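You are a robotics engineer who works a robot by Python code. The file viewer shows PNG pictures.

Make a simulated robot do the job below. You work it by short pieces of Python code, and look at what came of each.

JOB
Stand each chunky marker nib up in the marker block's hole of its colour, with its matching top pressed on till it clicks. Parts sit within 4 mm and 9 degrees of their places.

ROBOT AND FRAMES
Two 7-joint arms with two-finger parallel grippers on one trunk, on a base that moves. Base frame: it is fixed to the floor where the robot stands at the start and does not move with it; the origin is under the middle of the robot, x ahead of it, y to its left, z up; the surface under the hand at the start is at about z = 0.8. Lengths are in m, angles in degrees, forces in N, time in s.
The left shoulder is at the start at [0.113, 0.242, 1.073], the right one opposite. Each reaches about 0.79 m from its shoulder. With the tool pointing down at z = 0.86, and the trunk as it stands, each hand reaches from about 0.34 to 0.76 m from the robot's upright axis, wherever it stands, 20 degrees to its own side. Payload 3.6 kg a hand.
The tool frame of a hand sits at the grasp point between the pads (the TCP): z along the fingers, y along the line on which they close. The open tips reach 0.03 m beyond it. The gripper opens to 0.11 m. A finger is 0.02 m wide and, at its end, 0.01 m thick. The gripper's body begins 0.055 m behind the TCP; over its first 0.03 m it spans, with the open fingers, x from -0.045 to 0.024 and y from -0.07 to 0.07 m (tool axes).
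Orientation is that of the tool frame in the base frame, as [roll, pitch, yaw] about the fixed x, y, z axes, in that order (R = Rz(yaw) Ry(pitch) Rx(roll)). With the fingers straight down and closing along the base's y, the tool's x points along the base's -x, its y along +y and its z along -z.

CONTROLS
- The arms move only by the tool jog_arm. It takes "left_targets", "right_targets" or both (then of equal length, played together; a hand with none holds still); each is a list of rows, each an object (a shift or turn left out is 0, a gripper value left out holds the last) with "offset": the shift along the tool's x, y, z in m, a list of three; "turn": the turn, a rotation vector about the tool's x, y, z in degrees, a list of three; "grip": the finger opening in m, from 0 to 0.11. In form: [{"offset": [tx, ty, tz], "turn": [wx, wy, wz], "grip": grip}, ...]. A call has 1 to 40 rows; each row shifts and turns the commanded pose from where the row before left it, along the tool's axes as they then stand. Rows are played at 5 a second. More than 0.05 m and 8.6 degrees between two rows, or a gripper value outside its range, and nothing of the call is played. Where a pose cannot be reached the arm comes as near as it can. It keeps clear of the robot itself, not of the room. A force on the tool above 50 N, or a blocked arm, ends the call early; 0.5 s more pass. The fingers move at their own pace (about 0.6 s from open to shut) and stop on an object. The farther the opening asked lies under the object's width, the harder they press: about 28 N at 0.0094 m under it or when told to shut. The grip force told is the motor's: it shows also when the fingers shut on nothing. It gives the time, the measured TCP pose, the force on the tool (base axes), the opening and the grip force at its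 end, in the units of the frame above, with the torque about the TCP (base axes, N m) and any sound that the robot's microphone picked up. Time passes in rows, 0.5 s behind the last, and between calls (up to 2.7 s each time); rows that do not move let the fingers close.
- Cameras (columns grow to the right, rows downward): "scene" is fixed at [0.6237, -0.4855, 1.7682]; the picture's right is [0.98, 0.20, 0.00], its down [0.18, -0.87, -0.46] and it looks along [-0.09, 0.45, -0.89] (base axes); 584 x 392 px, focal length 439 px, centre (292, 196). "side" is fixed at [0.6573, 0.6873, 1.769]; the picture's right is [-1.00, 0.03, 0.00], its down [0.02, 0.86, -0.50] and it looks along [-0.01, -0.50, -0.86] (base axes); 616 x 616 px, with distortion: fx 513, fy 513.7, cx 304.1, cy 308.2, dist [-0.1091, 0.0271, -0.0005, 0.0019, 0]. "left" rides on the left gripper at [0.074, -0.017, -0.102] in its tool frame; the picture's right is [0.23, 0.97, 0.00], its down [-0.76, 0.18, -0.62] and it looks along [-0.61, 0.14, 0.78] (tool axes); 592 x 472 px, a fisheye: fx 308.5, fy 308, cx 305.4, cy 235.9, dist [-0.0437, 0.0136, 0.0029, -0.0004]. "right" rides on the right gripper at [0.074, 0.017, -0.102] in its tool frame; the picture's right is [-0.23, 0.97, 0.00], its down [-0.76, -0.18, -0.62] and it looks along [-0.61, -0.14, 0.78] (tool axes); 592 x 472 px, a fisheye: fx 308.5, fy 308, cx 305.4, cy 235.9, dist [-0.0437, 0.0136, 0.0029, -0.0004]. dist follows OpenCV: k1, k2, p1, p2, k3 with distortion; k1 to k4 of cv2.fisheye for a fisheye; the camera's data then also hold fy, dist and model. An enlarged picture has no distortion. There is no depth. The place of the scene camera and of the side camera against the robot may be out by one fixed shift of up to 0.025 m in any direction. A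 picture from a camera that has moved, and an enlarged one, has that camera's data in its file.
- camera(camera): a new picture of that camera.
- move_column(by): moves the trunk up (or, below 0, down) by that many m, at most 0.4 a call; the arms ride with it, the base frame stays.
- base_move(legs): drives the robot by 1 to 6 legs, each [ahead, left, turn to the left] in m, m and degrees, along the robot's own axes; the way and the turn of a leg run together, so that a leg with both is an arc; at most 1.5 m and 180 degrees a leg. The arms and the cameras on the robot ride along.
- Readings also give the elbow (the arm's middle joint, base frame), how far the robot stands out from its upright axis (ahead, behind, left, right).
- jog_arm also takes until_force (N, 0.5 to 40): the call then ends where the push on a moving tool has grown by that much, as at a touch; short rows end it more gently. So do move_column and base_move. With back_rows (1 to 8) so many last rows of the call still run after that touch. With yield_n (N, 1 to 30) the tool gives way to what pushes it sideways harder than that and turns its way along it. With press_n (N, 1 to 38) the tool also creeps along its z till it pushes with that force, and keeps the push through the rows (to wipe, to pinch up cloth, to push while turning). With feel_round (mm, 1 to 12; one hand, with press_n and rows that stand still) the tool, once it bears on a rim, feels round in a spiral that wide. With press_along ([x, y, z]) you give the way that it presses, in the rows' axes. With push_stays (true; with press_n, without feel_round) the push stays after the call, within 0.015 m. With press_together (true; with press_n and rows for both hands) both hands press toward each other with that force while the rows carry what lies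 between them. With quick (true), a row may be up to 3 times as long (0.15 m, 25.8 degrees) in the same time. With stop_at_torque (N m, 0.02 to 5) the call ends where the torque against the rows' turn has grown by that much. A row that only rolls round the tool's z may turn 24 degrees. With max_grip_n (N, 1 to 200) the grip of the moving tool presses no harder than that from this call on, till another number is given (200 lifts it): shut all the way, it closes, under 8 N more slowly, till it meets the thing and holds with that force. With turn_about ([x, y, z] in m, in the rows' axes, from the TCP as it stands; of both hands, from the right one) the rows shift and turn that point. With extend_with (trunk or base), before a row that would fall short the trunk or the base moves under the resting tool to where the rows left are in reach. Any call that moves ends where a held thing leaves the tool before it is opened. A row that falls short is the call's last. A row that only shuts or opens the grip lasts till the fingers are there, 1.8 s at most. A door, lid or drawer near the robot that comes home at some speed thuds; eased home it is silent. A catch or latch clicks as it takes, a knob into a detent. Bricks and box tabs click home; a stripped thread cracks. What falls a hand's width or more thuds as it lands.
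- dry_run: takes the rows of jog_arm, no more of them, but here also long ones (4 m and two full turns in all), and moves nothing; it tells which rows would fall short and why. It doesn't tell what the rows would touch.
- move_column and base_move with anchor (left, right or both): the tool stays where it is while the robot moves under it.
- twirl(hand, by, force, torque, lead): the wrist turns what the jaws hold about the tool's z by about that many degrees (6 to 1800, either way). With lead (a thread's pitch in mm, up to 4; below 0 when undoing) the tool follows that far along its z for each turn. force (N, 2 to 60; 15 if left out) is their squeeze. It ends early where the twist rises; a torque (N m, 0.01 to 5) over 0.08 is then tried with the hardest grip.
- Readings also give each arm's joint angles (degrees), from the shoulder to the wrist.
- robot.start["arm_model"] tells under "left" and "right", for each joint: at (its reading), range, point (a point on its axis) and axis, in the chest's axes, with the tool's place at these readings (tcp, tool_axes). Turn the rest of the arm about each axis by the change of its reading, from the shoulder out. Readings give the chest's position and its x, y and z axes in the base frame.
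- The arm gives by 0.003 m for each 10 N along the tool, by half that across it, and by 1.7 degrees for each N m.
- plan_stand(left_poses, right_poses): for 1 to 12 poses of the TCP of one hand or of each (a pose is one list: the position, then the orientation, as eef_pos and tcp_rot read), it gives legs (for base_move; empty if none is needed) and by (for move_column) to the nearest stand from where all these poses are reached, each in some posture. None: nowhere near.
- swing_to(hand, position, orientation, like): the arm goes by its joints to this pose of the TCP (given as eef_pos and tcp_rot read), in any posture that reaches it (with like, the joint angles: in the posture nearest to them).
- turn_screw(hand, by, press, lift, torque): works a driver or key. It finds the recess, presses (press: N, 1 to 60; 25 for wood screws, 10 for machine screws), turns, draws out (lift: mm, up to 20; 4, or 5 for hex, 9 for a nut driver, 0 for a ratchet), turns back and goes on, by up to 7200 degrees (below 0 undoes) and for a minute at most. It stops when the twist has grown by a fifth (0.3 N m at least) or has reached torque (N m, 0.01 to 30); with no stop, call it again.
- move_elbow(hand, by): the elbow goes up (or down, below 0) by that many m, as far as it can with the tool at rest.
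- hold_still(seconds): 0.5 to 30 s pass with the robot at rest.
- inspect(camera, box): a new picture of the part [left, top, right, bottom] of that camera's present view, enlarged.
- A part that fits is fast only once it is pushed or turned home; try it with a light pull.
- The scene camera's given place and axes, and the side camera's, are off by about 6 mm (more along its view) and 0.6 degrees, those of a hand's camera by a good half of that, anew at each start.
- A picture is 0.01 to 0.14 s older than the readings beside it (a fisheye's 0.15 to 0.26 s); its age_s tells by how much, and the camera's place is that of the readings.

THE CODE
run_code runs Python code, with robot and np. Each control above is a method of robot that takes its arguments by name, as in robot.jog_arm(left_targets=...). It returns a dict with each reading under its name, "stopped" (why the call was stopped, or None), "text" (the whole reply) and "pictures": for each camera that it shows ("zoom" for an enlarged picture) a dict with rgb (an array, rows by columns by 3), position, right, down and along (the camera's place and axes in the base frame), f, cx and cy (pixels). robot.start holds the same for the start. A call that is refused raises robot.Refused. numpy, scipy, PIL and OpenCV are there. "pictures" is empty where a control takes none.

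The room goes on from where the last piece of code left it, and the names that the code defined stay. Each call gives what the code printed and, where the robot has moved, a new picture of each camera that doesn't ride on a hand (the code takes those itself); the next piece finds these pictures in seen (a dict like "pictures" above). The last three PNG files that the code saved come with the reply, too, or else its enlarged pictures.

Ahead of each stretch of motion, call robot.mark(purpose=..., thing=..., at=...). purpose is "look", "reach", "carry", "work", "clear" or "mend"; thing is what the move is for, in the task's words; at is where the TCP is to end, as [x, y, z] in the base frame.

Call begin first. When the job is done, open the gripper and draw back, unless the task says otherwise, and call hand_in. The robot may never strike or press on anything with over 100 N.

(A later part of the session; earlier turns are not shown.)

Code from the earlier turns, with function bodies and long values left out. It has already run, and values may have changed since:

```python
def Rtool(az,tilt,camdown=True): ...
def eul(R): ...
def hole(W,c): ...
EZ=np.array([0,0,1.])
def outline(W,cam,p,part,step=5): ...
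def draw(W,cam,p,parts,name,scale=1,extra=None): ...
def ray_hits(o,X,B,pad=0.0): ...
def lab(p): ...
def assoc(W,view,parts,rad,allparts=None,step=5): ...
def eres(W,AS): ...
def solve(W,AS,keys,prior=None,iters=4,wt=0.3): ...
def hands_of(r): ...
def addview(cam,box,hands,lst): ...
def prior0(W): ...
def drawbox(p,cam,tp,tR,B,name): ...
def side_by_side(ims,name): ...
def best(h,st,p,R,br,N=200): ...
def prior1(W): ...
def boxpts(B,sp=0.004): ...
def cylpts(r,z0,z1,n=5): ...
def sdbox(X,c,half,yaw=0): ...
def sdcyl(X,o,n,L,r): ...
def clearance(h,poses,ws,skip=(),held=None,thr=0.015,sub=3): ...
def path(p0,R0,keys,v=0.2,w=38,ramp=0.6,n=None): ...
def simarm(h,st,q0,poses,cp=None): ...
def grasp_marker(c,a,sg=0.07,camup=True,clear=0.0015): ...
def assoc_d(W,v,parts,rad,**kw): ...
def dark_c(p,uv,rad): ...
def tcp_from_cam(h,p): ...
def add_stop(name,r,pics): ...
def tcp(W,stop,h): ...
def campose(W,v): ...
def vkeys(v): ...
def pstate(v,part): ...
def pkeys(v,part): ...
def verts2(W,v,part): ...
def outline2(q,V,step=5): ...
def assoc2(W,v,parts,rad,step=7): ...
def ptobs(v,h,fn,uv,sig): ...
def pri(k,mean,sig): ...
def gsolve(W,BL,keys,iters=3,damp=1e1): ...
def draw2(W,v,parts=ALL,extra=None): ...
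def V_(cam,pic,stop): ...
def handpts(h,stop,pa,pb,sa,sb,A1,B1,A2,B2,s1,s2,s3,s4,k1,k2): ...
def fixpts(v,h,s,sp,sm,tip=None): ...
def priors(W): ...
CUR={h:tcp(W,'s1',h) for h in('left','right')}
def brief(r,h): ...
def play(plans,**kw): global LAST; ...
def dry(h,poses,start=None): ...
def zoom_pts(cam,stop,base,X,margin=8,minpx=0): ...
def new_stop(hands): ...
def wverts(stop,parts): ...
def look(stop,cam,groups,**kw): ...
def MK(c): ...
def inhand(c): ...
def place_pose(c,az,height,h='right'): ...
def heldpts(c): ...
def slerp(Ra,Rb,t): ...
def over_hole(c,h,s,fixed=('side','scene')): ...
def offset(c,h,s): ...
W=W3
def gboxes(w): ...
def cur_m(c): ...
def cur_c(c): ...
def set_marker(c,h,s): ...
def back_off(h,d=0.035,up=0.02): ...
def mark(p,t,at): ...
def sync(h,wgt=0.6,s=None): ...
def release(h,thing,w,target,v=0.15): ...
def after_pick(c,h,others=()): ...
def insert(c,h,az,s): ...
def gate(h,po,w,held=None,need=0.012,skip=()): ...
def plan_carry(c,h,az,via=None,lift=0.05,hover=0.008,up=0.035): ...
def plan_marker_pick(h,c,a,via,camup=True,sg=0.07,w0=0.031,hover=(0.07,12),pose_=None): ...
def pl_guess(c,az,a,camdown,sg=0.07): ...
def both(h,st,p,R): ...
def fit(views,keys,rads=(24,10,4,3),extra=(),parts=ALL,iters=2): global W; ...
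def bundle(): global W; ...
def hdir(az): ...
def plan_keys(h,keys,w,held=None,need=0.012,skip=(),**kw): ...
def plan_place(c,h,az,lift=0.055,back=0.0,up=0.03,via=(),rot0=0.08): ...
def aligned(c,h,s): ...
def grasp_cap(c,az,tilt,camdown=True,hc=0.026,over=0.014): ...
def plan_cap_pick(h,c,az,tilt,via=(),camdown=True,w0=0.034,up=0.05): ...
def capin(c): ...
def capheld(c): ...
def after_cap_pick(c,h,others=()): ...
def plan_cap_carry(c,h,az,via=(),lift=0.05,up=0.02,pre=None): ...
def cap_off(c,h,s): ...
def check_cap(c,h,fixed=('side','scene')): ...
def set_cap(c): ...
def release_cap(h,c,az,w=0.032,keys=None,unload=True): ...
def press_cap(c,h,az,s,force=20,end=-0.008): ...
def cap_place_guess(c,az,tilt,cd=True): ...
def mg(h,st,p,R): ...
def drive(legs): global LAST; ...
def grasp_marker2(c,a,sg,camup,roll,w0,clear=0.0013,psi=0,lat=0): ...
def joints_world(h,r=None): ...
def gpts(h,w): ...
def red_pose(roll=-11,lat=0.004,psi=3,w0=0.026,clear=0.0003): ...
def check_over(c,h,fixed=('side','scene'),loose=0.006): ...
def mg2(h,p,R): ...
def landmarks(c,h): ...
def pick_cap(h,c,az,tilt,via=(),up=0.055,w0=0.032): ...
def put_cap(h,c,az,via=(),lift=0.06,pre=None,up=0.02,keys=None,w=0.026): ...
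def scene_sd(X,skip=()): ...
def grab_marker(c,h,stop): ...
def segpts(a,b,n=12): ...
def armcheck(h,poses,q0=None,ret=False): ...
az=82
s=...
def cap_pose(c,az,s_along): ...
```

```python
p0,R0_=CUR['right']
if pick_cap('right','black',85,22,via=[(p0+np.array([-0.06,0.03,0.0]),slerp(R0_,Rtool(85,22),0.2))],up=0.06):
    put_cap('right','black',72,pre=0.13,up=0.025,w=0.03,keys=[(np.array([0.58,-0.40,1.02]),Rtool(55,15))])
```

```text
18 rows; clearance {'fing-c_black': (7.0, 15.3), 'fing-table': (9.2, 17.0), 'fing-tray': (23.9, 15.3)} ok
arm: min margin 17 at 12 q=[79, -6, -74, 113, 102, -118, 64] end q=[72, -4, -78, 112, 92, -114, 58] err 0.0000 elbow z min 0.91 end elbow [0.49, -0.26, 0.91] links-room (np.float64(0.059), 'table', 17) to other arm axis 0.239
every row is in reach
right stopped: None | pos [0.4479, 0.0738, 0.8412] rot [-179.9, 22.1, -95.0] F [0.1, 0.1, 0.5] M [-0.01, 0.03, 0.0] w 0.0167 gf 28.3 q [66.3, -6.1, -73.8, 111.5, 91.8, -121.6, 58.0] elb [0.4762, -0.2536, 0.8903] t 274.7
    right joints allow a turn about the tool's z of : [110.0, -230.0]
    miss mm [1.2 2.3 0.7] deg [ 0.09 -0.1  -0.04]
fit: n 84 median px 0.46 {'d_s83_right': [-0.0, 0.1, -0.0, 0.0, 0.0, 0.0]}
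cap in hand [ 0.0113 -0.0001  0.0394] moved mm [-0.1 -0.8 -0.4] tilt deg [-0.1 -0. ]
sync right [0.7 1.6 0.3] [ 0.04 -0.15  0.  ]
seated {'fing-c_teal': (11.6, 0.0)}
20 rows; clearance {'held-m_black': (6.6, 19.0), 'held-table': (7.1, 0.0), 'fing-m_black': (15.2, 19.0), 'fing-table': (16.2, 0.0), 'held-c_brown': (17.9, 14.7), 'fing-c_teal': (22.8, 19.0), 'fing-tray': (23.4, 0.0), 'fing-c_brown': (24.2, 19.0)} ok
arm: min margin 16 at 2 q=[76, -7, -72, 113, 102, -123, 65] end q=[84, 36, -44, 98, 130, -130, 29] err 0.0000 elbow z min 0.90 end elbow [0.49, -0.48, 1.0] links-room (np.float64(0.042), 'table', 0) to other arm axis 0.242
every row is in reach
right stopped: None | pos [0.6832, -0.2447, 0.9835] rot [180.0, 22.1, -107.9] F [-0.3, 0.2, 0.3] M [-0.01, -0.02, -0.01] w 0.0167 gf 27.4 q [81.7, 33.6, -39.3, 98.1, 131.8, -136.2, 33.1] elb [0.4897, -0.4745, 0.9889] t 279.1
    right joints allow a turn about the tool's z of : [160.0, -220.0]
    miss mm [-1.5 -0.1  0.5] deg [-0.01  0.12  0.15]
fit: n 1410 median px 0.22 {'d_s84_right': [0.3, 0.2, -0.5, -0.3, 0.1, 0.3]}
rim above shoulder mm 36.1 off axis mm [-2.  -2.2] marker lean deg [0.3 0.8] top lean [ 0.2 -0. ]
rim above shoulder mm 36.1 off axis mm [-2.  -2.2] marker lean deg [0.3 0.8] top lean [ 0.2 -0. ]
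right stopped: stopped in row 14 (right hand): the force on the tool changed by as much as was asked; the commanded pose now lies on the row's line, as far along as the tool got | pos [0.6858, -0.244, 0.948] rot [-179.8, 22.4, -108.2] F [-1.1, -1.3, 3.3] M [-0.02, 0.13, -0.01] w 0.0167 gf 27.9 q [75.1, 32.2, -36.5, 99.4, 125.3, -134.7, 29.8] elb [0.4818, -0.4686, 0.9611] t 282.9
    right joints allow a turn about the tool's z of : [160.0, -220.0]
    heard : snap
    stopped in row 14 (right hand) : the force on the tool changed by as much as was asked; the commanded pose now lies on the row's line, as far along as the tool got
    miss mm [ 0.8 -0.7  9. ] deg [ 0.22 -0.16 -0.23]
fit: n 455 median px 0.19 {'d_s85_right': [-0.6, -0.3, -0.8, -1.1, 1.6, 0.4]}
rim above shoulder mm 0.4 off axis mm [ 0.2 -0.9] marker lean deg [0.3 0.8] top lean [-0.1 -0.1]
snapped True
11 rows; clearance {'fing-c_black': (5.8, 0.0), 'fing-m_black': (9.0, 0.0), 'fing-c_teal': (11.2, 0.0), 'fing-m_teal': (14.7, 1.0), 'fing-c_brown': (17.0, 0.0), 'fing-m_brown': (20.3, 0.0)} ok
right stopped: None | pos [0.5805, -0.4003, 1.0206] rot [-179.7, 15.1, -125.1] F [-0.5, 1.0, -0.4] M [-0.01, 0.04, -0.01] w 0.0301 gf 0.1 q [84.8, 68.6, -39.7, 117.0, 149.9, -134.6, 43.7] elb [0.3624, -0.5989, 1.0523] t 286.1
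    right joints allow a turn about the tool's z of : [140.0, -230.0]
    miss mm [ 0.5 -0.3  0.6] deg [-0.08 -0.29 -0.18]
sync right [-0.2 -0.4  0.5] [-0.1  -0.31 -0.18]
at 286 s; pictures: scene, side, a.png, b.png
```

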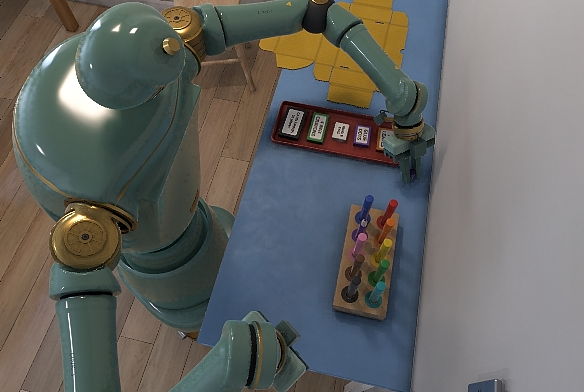

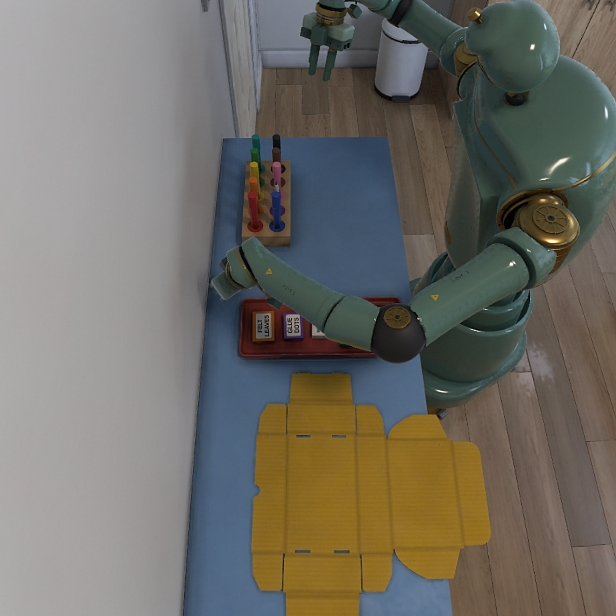

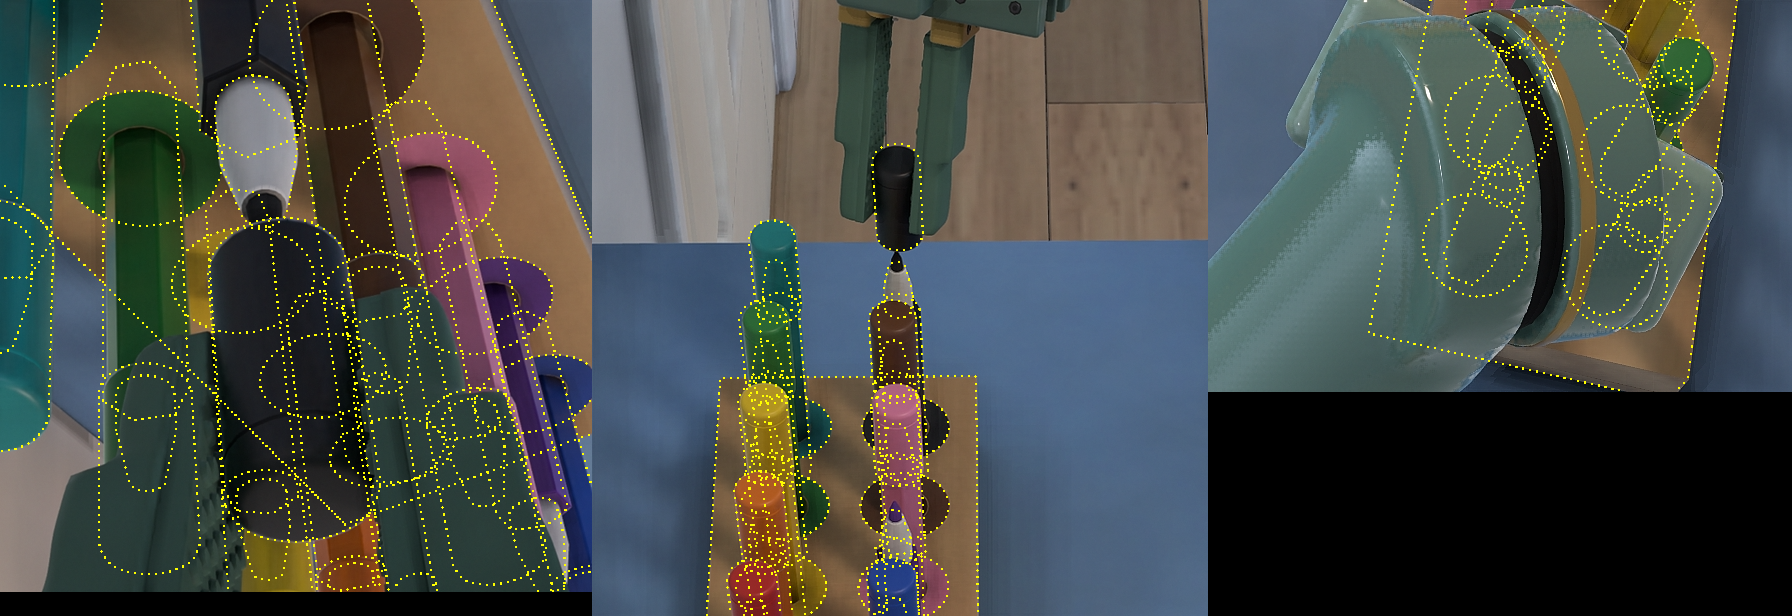

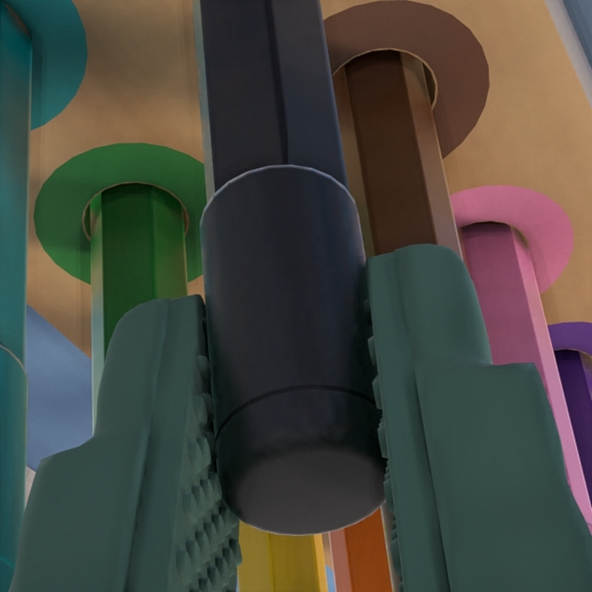

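```python
sync('left')
put_cap('left','purple',-70,lift=0.09,pre=0.125,up=0.027,w=0.026,keys=[(np.array([0.58,0.06,1.01]),Rtool(-50,27))])
```

```text
sync left [0.4 0.3 0.3] [-0.03 -0.01  0.05]
seated {}
16 rows; clearance {'held-table': (5.2, 0.0), 'held-m_purple': (6.6, 15.0), 'fing-table': (14.2, 0.0), 'held-c_blue': (15.1, 10.7), 'fing-m_purple': (15.2, 15.0), 'fing-tray': (16.0, 0.0), 'held-tray': (16.7, 0.3), 'body-wall': (19.3, 0.0), 'held-c_red': (19.7, 9.7), 'held-m_blue': (22.5, 10.7), 'fing-c_orange': (24.0, 15.0), 'fing-c_pink': (24.5, 15.0), 'fing-c_blue': (24.8, 10.3)} ok
arm: min margin 33 at 7 q=[116, 29, -90, 82, 131, -84, 7] end q=[116, 19, -92, 89, 123, -77, 21] err 0.0000 elbow z min 1.06 end elbow [0.53, 0.24, 1.14] links-room (np.float64(0.061), 'wall', 0) to other arm axis 0.321
every row is in reach
left stopped: None | pos [0.6847, -0.0976, 0.984] rot [180.0, 27.1, 110.0] F [-0.3, 0.0, 0.9] M [0.01, -0.01, 0.02] w 0.0173 gf 27.8 q [117.2, 19.3, -92.8, 89.0, 123.1, -75.8, 20.4] elb [0.5261, 0.2437, 1.1396] t 289.9
    left joints allow a turn about the tool's z of : [210.0, -180.0]
    miss mm [-0.1  0.9  1.4] deg [-0.13  0.12 -0.08]
fit: n 1571 median px 0.17 {'d_s88_left': [-0.0, -0.3, -0.4, -0.5, 0.1, -0.2]}
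rim above shoulder mm 36.1 off axis mm [ 0.3 -0. ] marker lean deg [-0.2  0. ] top lean [0.  0.2]
rim above shoulder mm 36.1 off axis mm [ 0.3 -0. ] marker lean deg [-0.2  0. ] top lean [0.  0.2]
left stopped: None | pos [0.6847, -0.0983, 0.9474] rot [179.9, 27.1, 110.0] F [-0.3, 0.6, 15.9] M [-0.05, 0.04, -0.01] w 0.0173 gf 28.6 q [113.3, 19.6, -94.0, 90.2, 117.9, -72.5, 20.1] elb [0.5286, 0.2443, 1.1171] t 293.1
    left joints allow a turn about the tool's z of : [200.0, -190.0]
    heard : snap
    miss mm [0.2 0.2 8.7] deg [-0.1   0.02 -0.03]
fit: n 388 median px 0.17 {'d_s89_left': [-0.1, 0.5, -1.0, 1.2, 0.3, -0.5]}
rim above shoulder mm -0.1 off axis mm [0.2 0.3] marker lean deg [-0.2  0. ] top lean [-0.   0.1]
snapped True
11 rows; clearance {'fing-c_purple': (3.9, 0.7), 'fing-m_purple': (7.2, 1.0), 'fing-c_blue': (12.3, 0.0), 'fing-c_orange': (13.8, 0.0), 'fing-m_orange': (16.9, 0.0), 'fing-c_pink': (17.7, 0.0), 'fing-m_blue': (18.1, 0.0), 'fing-m_pink': (20.9, 0.0)} ok
left stopped: None | pos [0.5796, 0.0575, 1.0112] rot [179.7, 27.1, 130.0] F [0.5, -1.0, 0.0] M [-0.01, 0.03, -0.02] w 0.0263 gf 0.1 q [131.7, 52.1, -97.9, 128.4, 120.6, -78.1, 49.7] elb [0.4212, 0.3957, 1.1701] t 296.4
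    left joints allow a turn about the tool's z of : [270.0, -150.0]
    miss mm [-0.4 -2.5  1.2] deg [ 0.1  -0.27  0.14]
sync left [-0.5 -2.2  1. ] [ 0.11 -0.29  0.15]
at 296 s; pictures: scene, side, a.png, b.png
```

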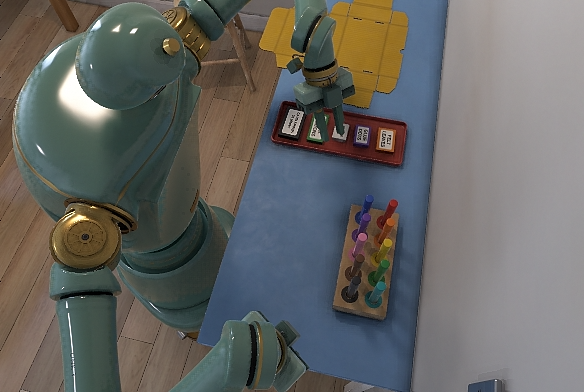

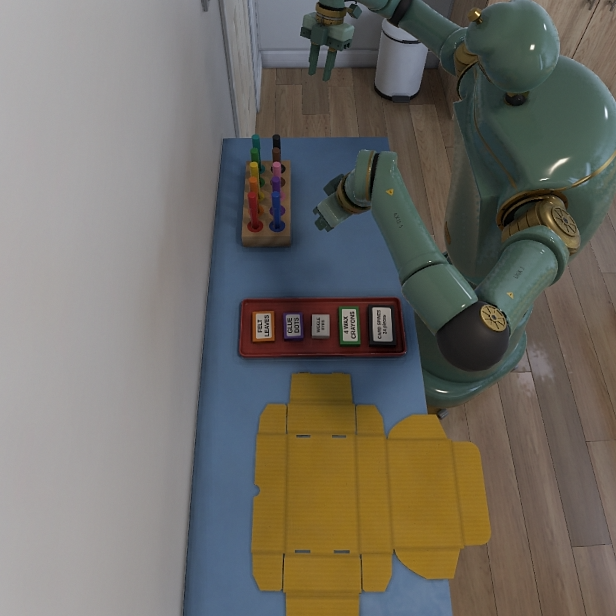

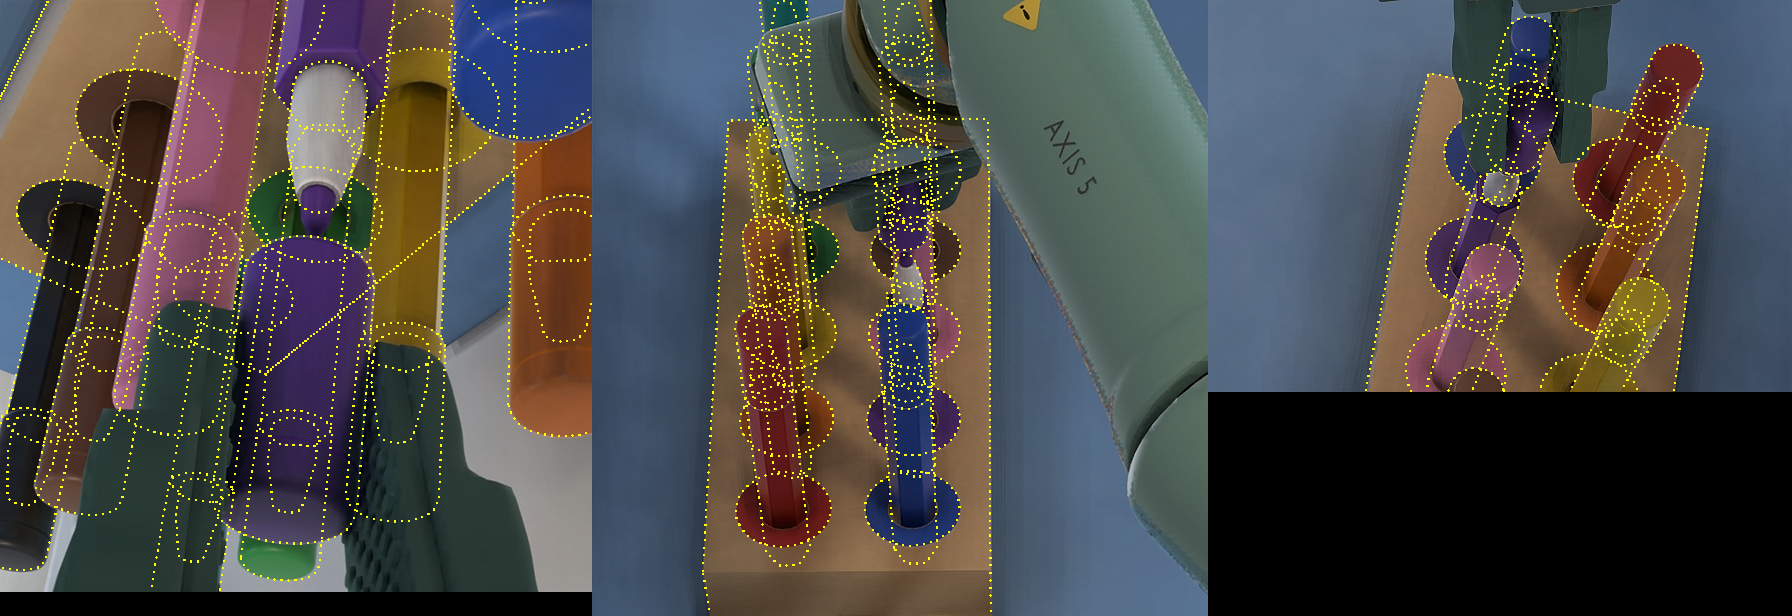

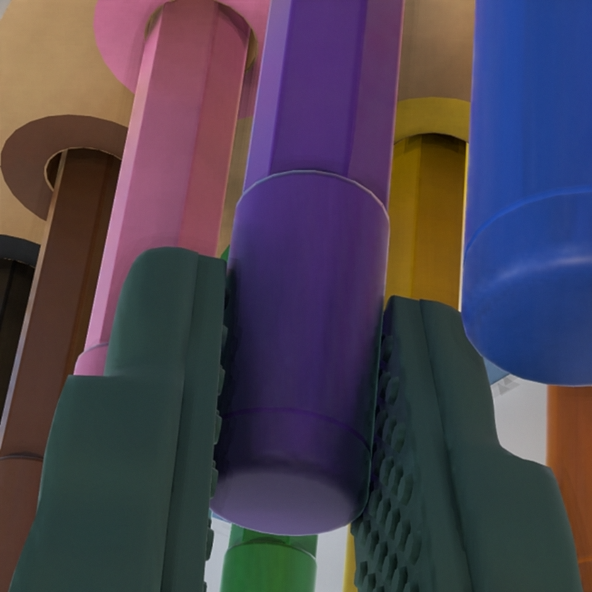

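```python
from PIL import Image
a = robot.inspect(camera='scene', box=[320,185,420,325])
b = robot.inspect(camera='side', box=[215,125,335,255])
c = robot.camera(camera='scene')
d = robot.camera(camera='side')
Image.fromarray(np.asarray(a['pictures']['zoom']['rgb']).astype('uint8')).save('fa.png')
Image.fromarray(np.asarray(b['pictures']['zoom']['rgb']).astype('uint8')).save('fb.png')
i1=Image.fromarray(np.asarray(c['pictures']['scene']['rgb']).astype('uint8'))
i2=Image.fromarray(np.asarray(d['pictures']['side']['rgb']).astype('uint8'))
im=Image.new('RGB',(i1.width+i2.width,max(i1.height,i2.height)))
im.paste(i1,(0,0)); im.paste(i2,(i1.width,0)); im.save('fc.png')
print(d['text'][:1500])
```

```text
taken
at 296 s; pictures: fa.png, fb.png, fc.png
```

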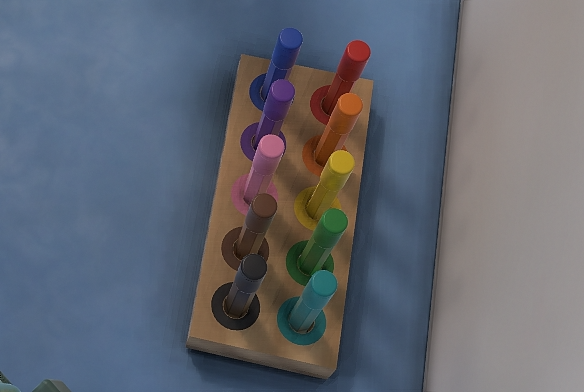

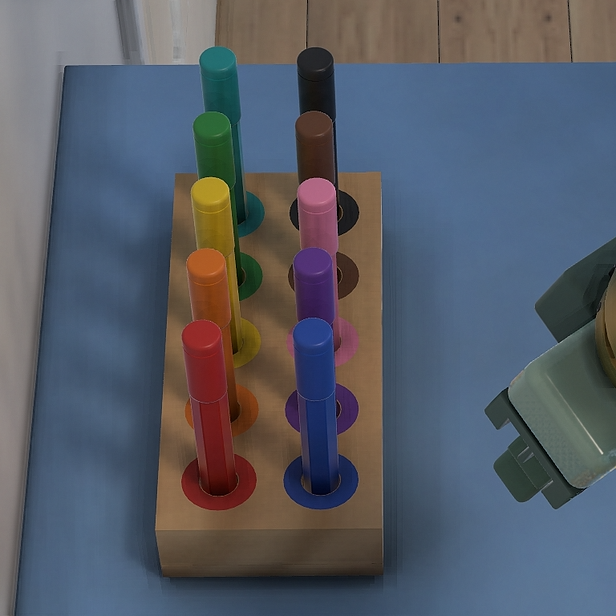

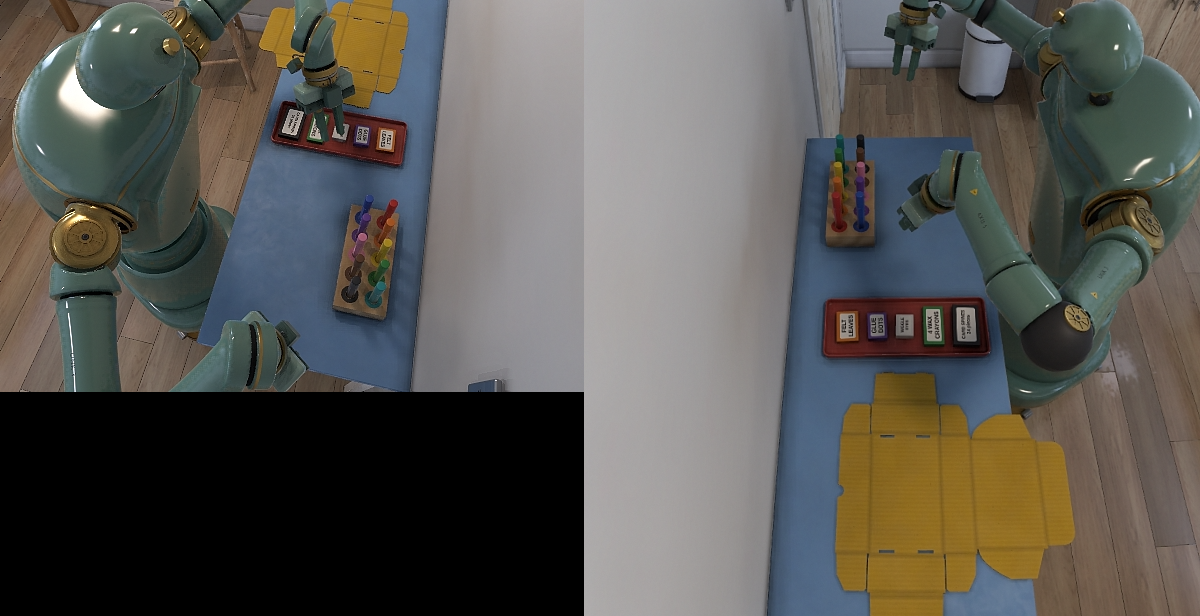

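Request:
hand_in()

```text
Handed in.
```

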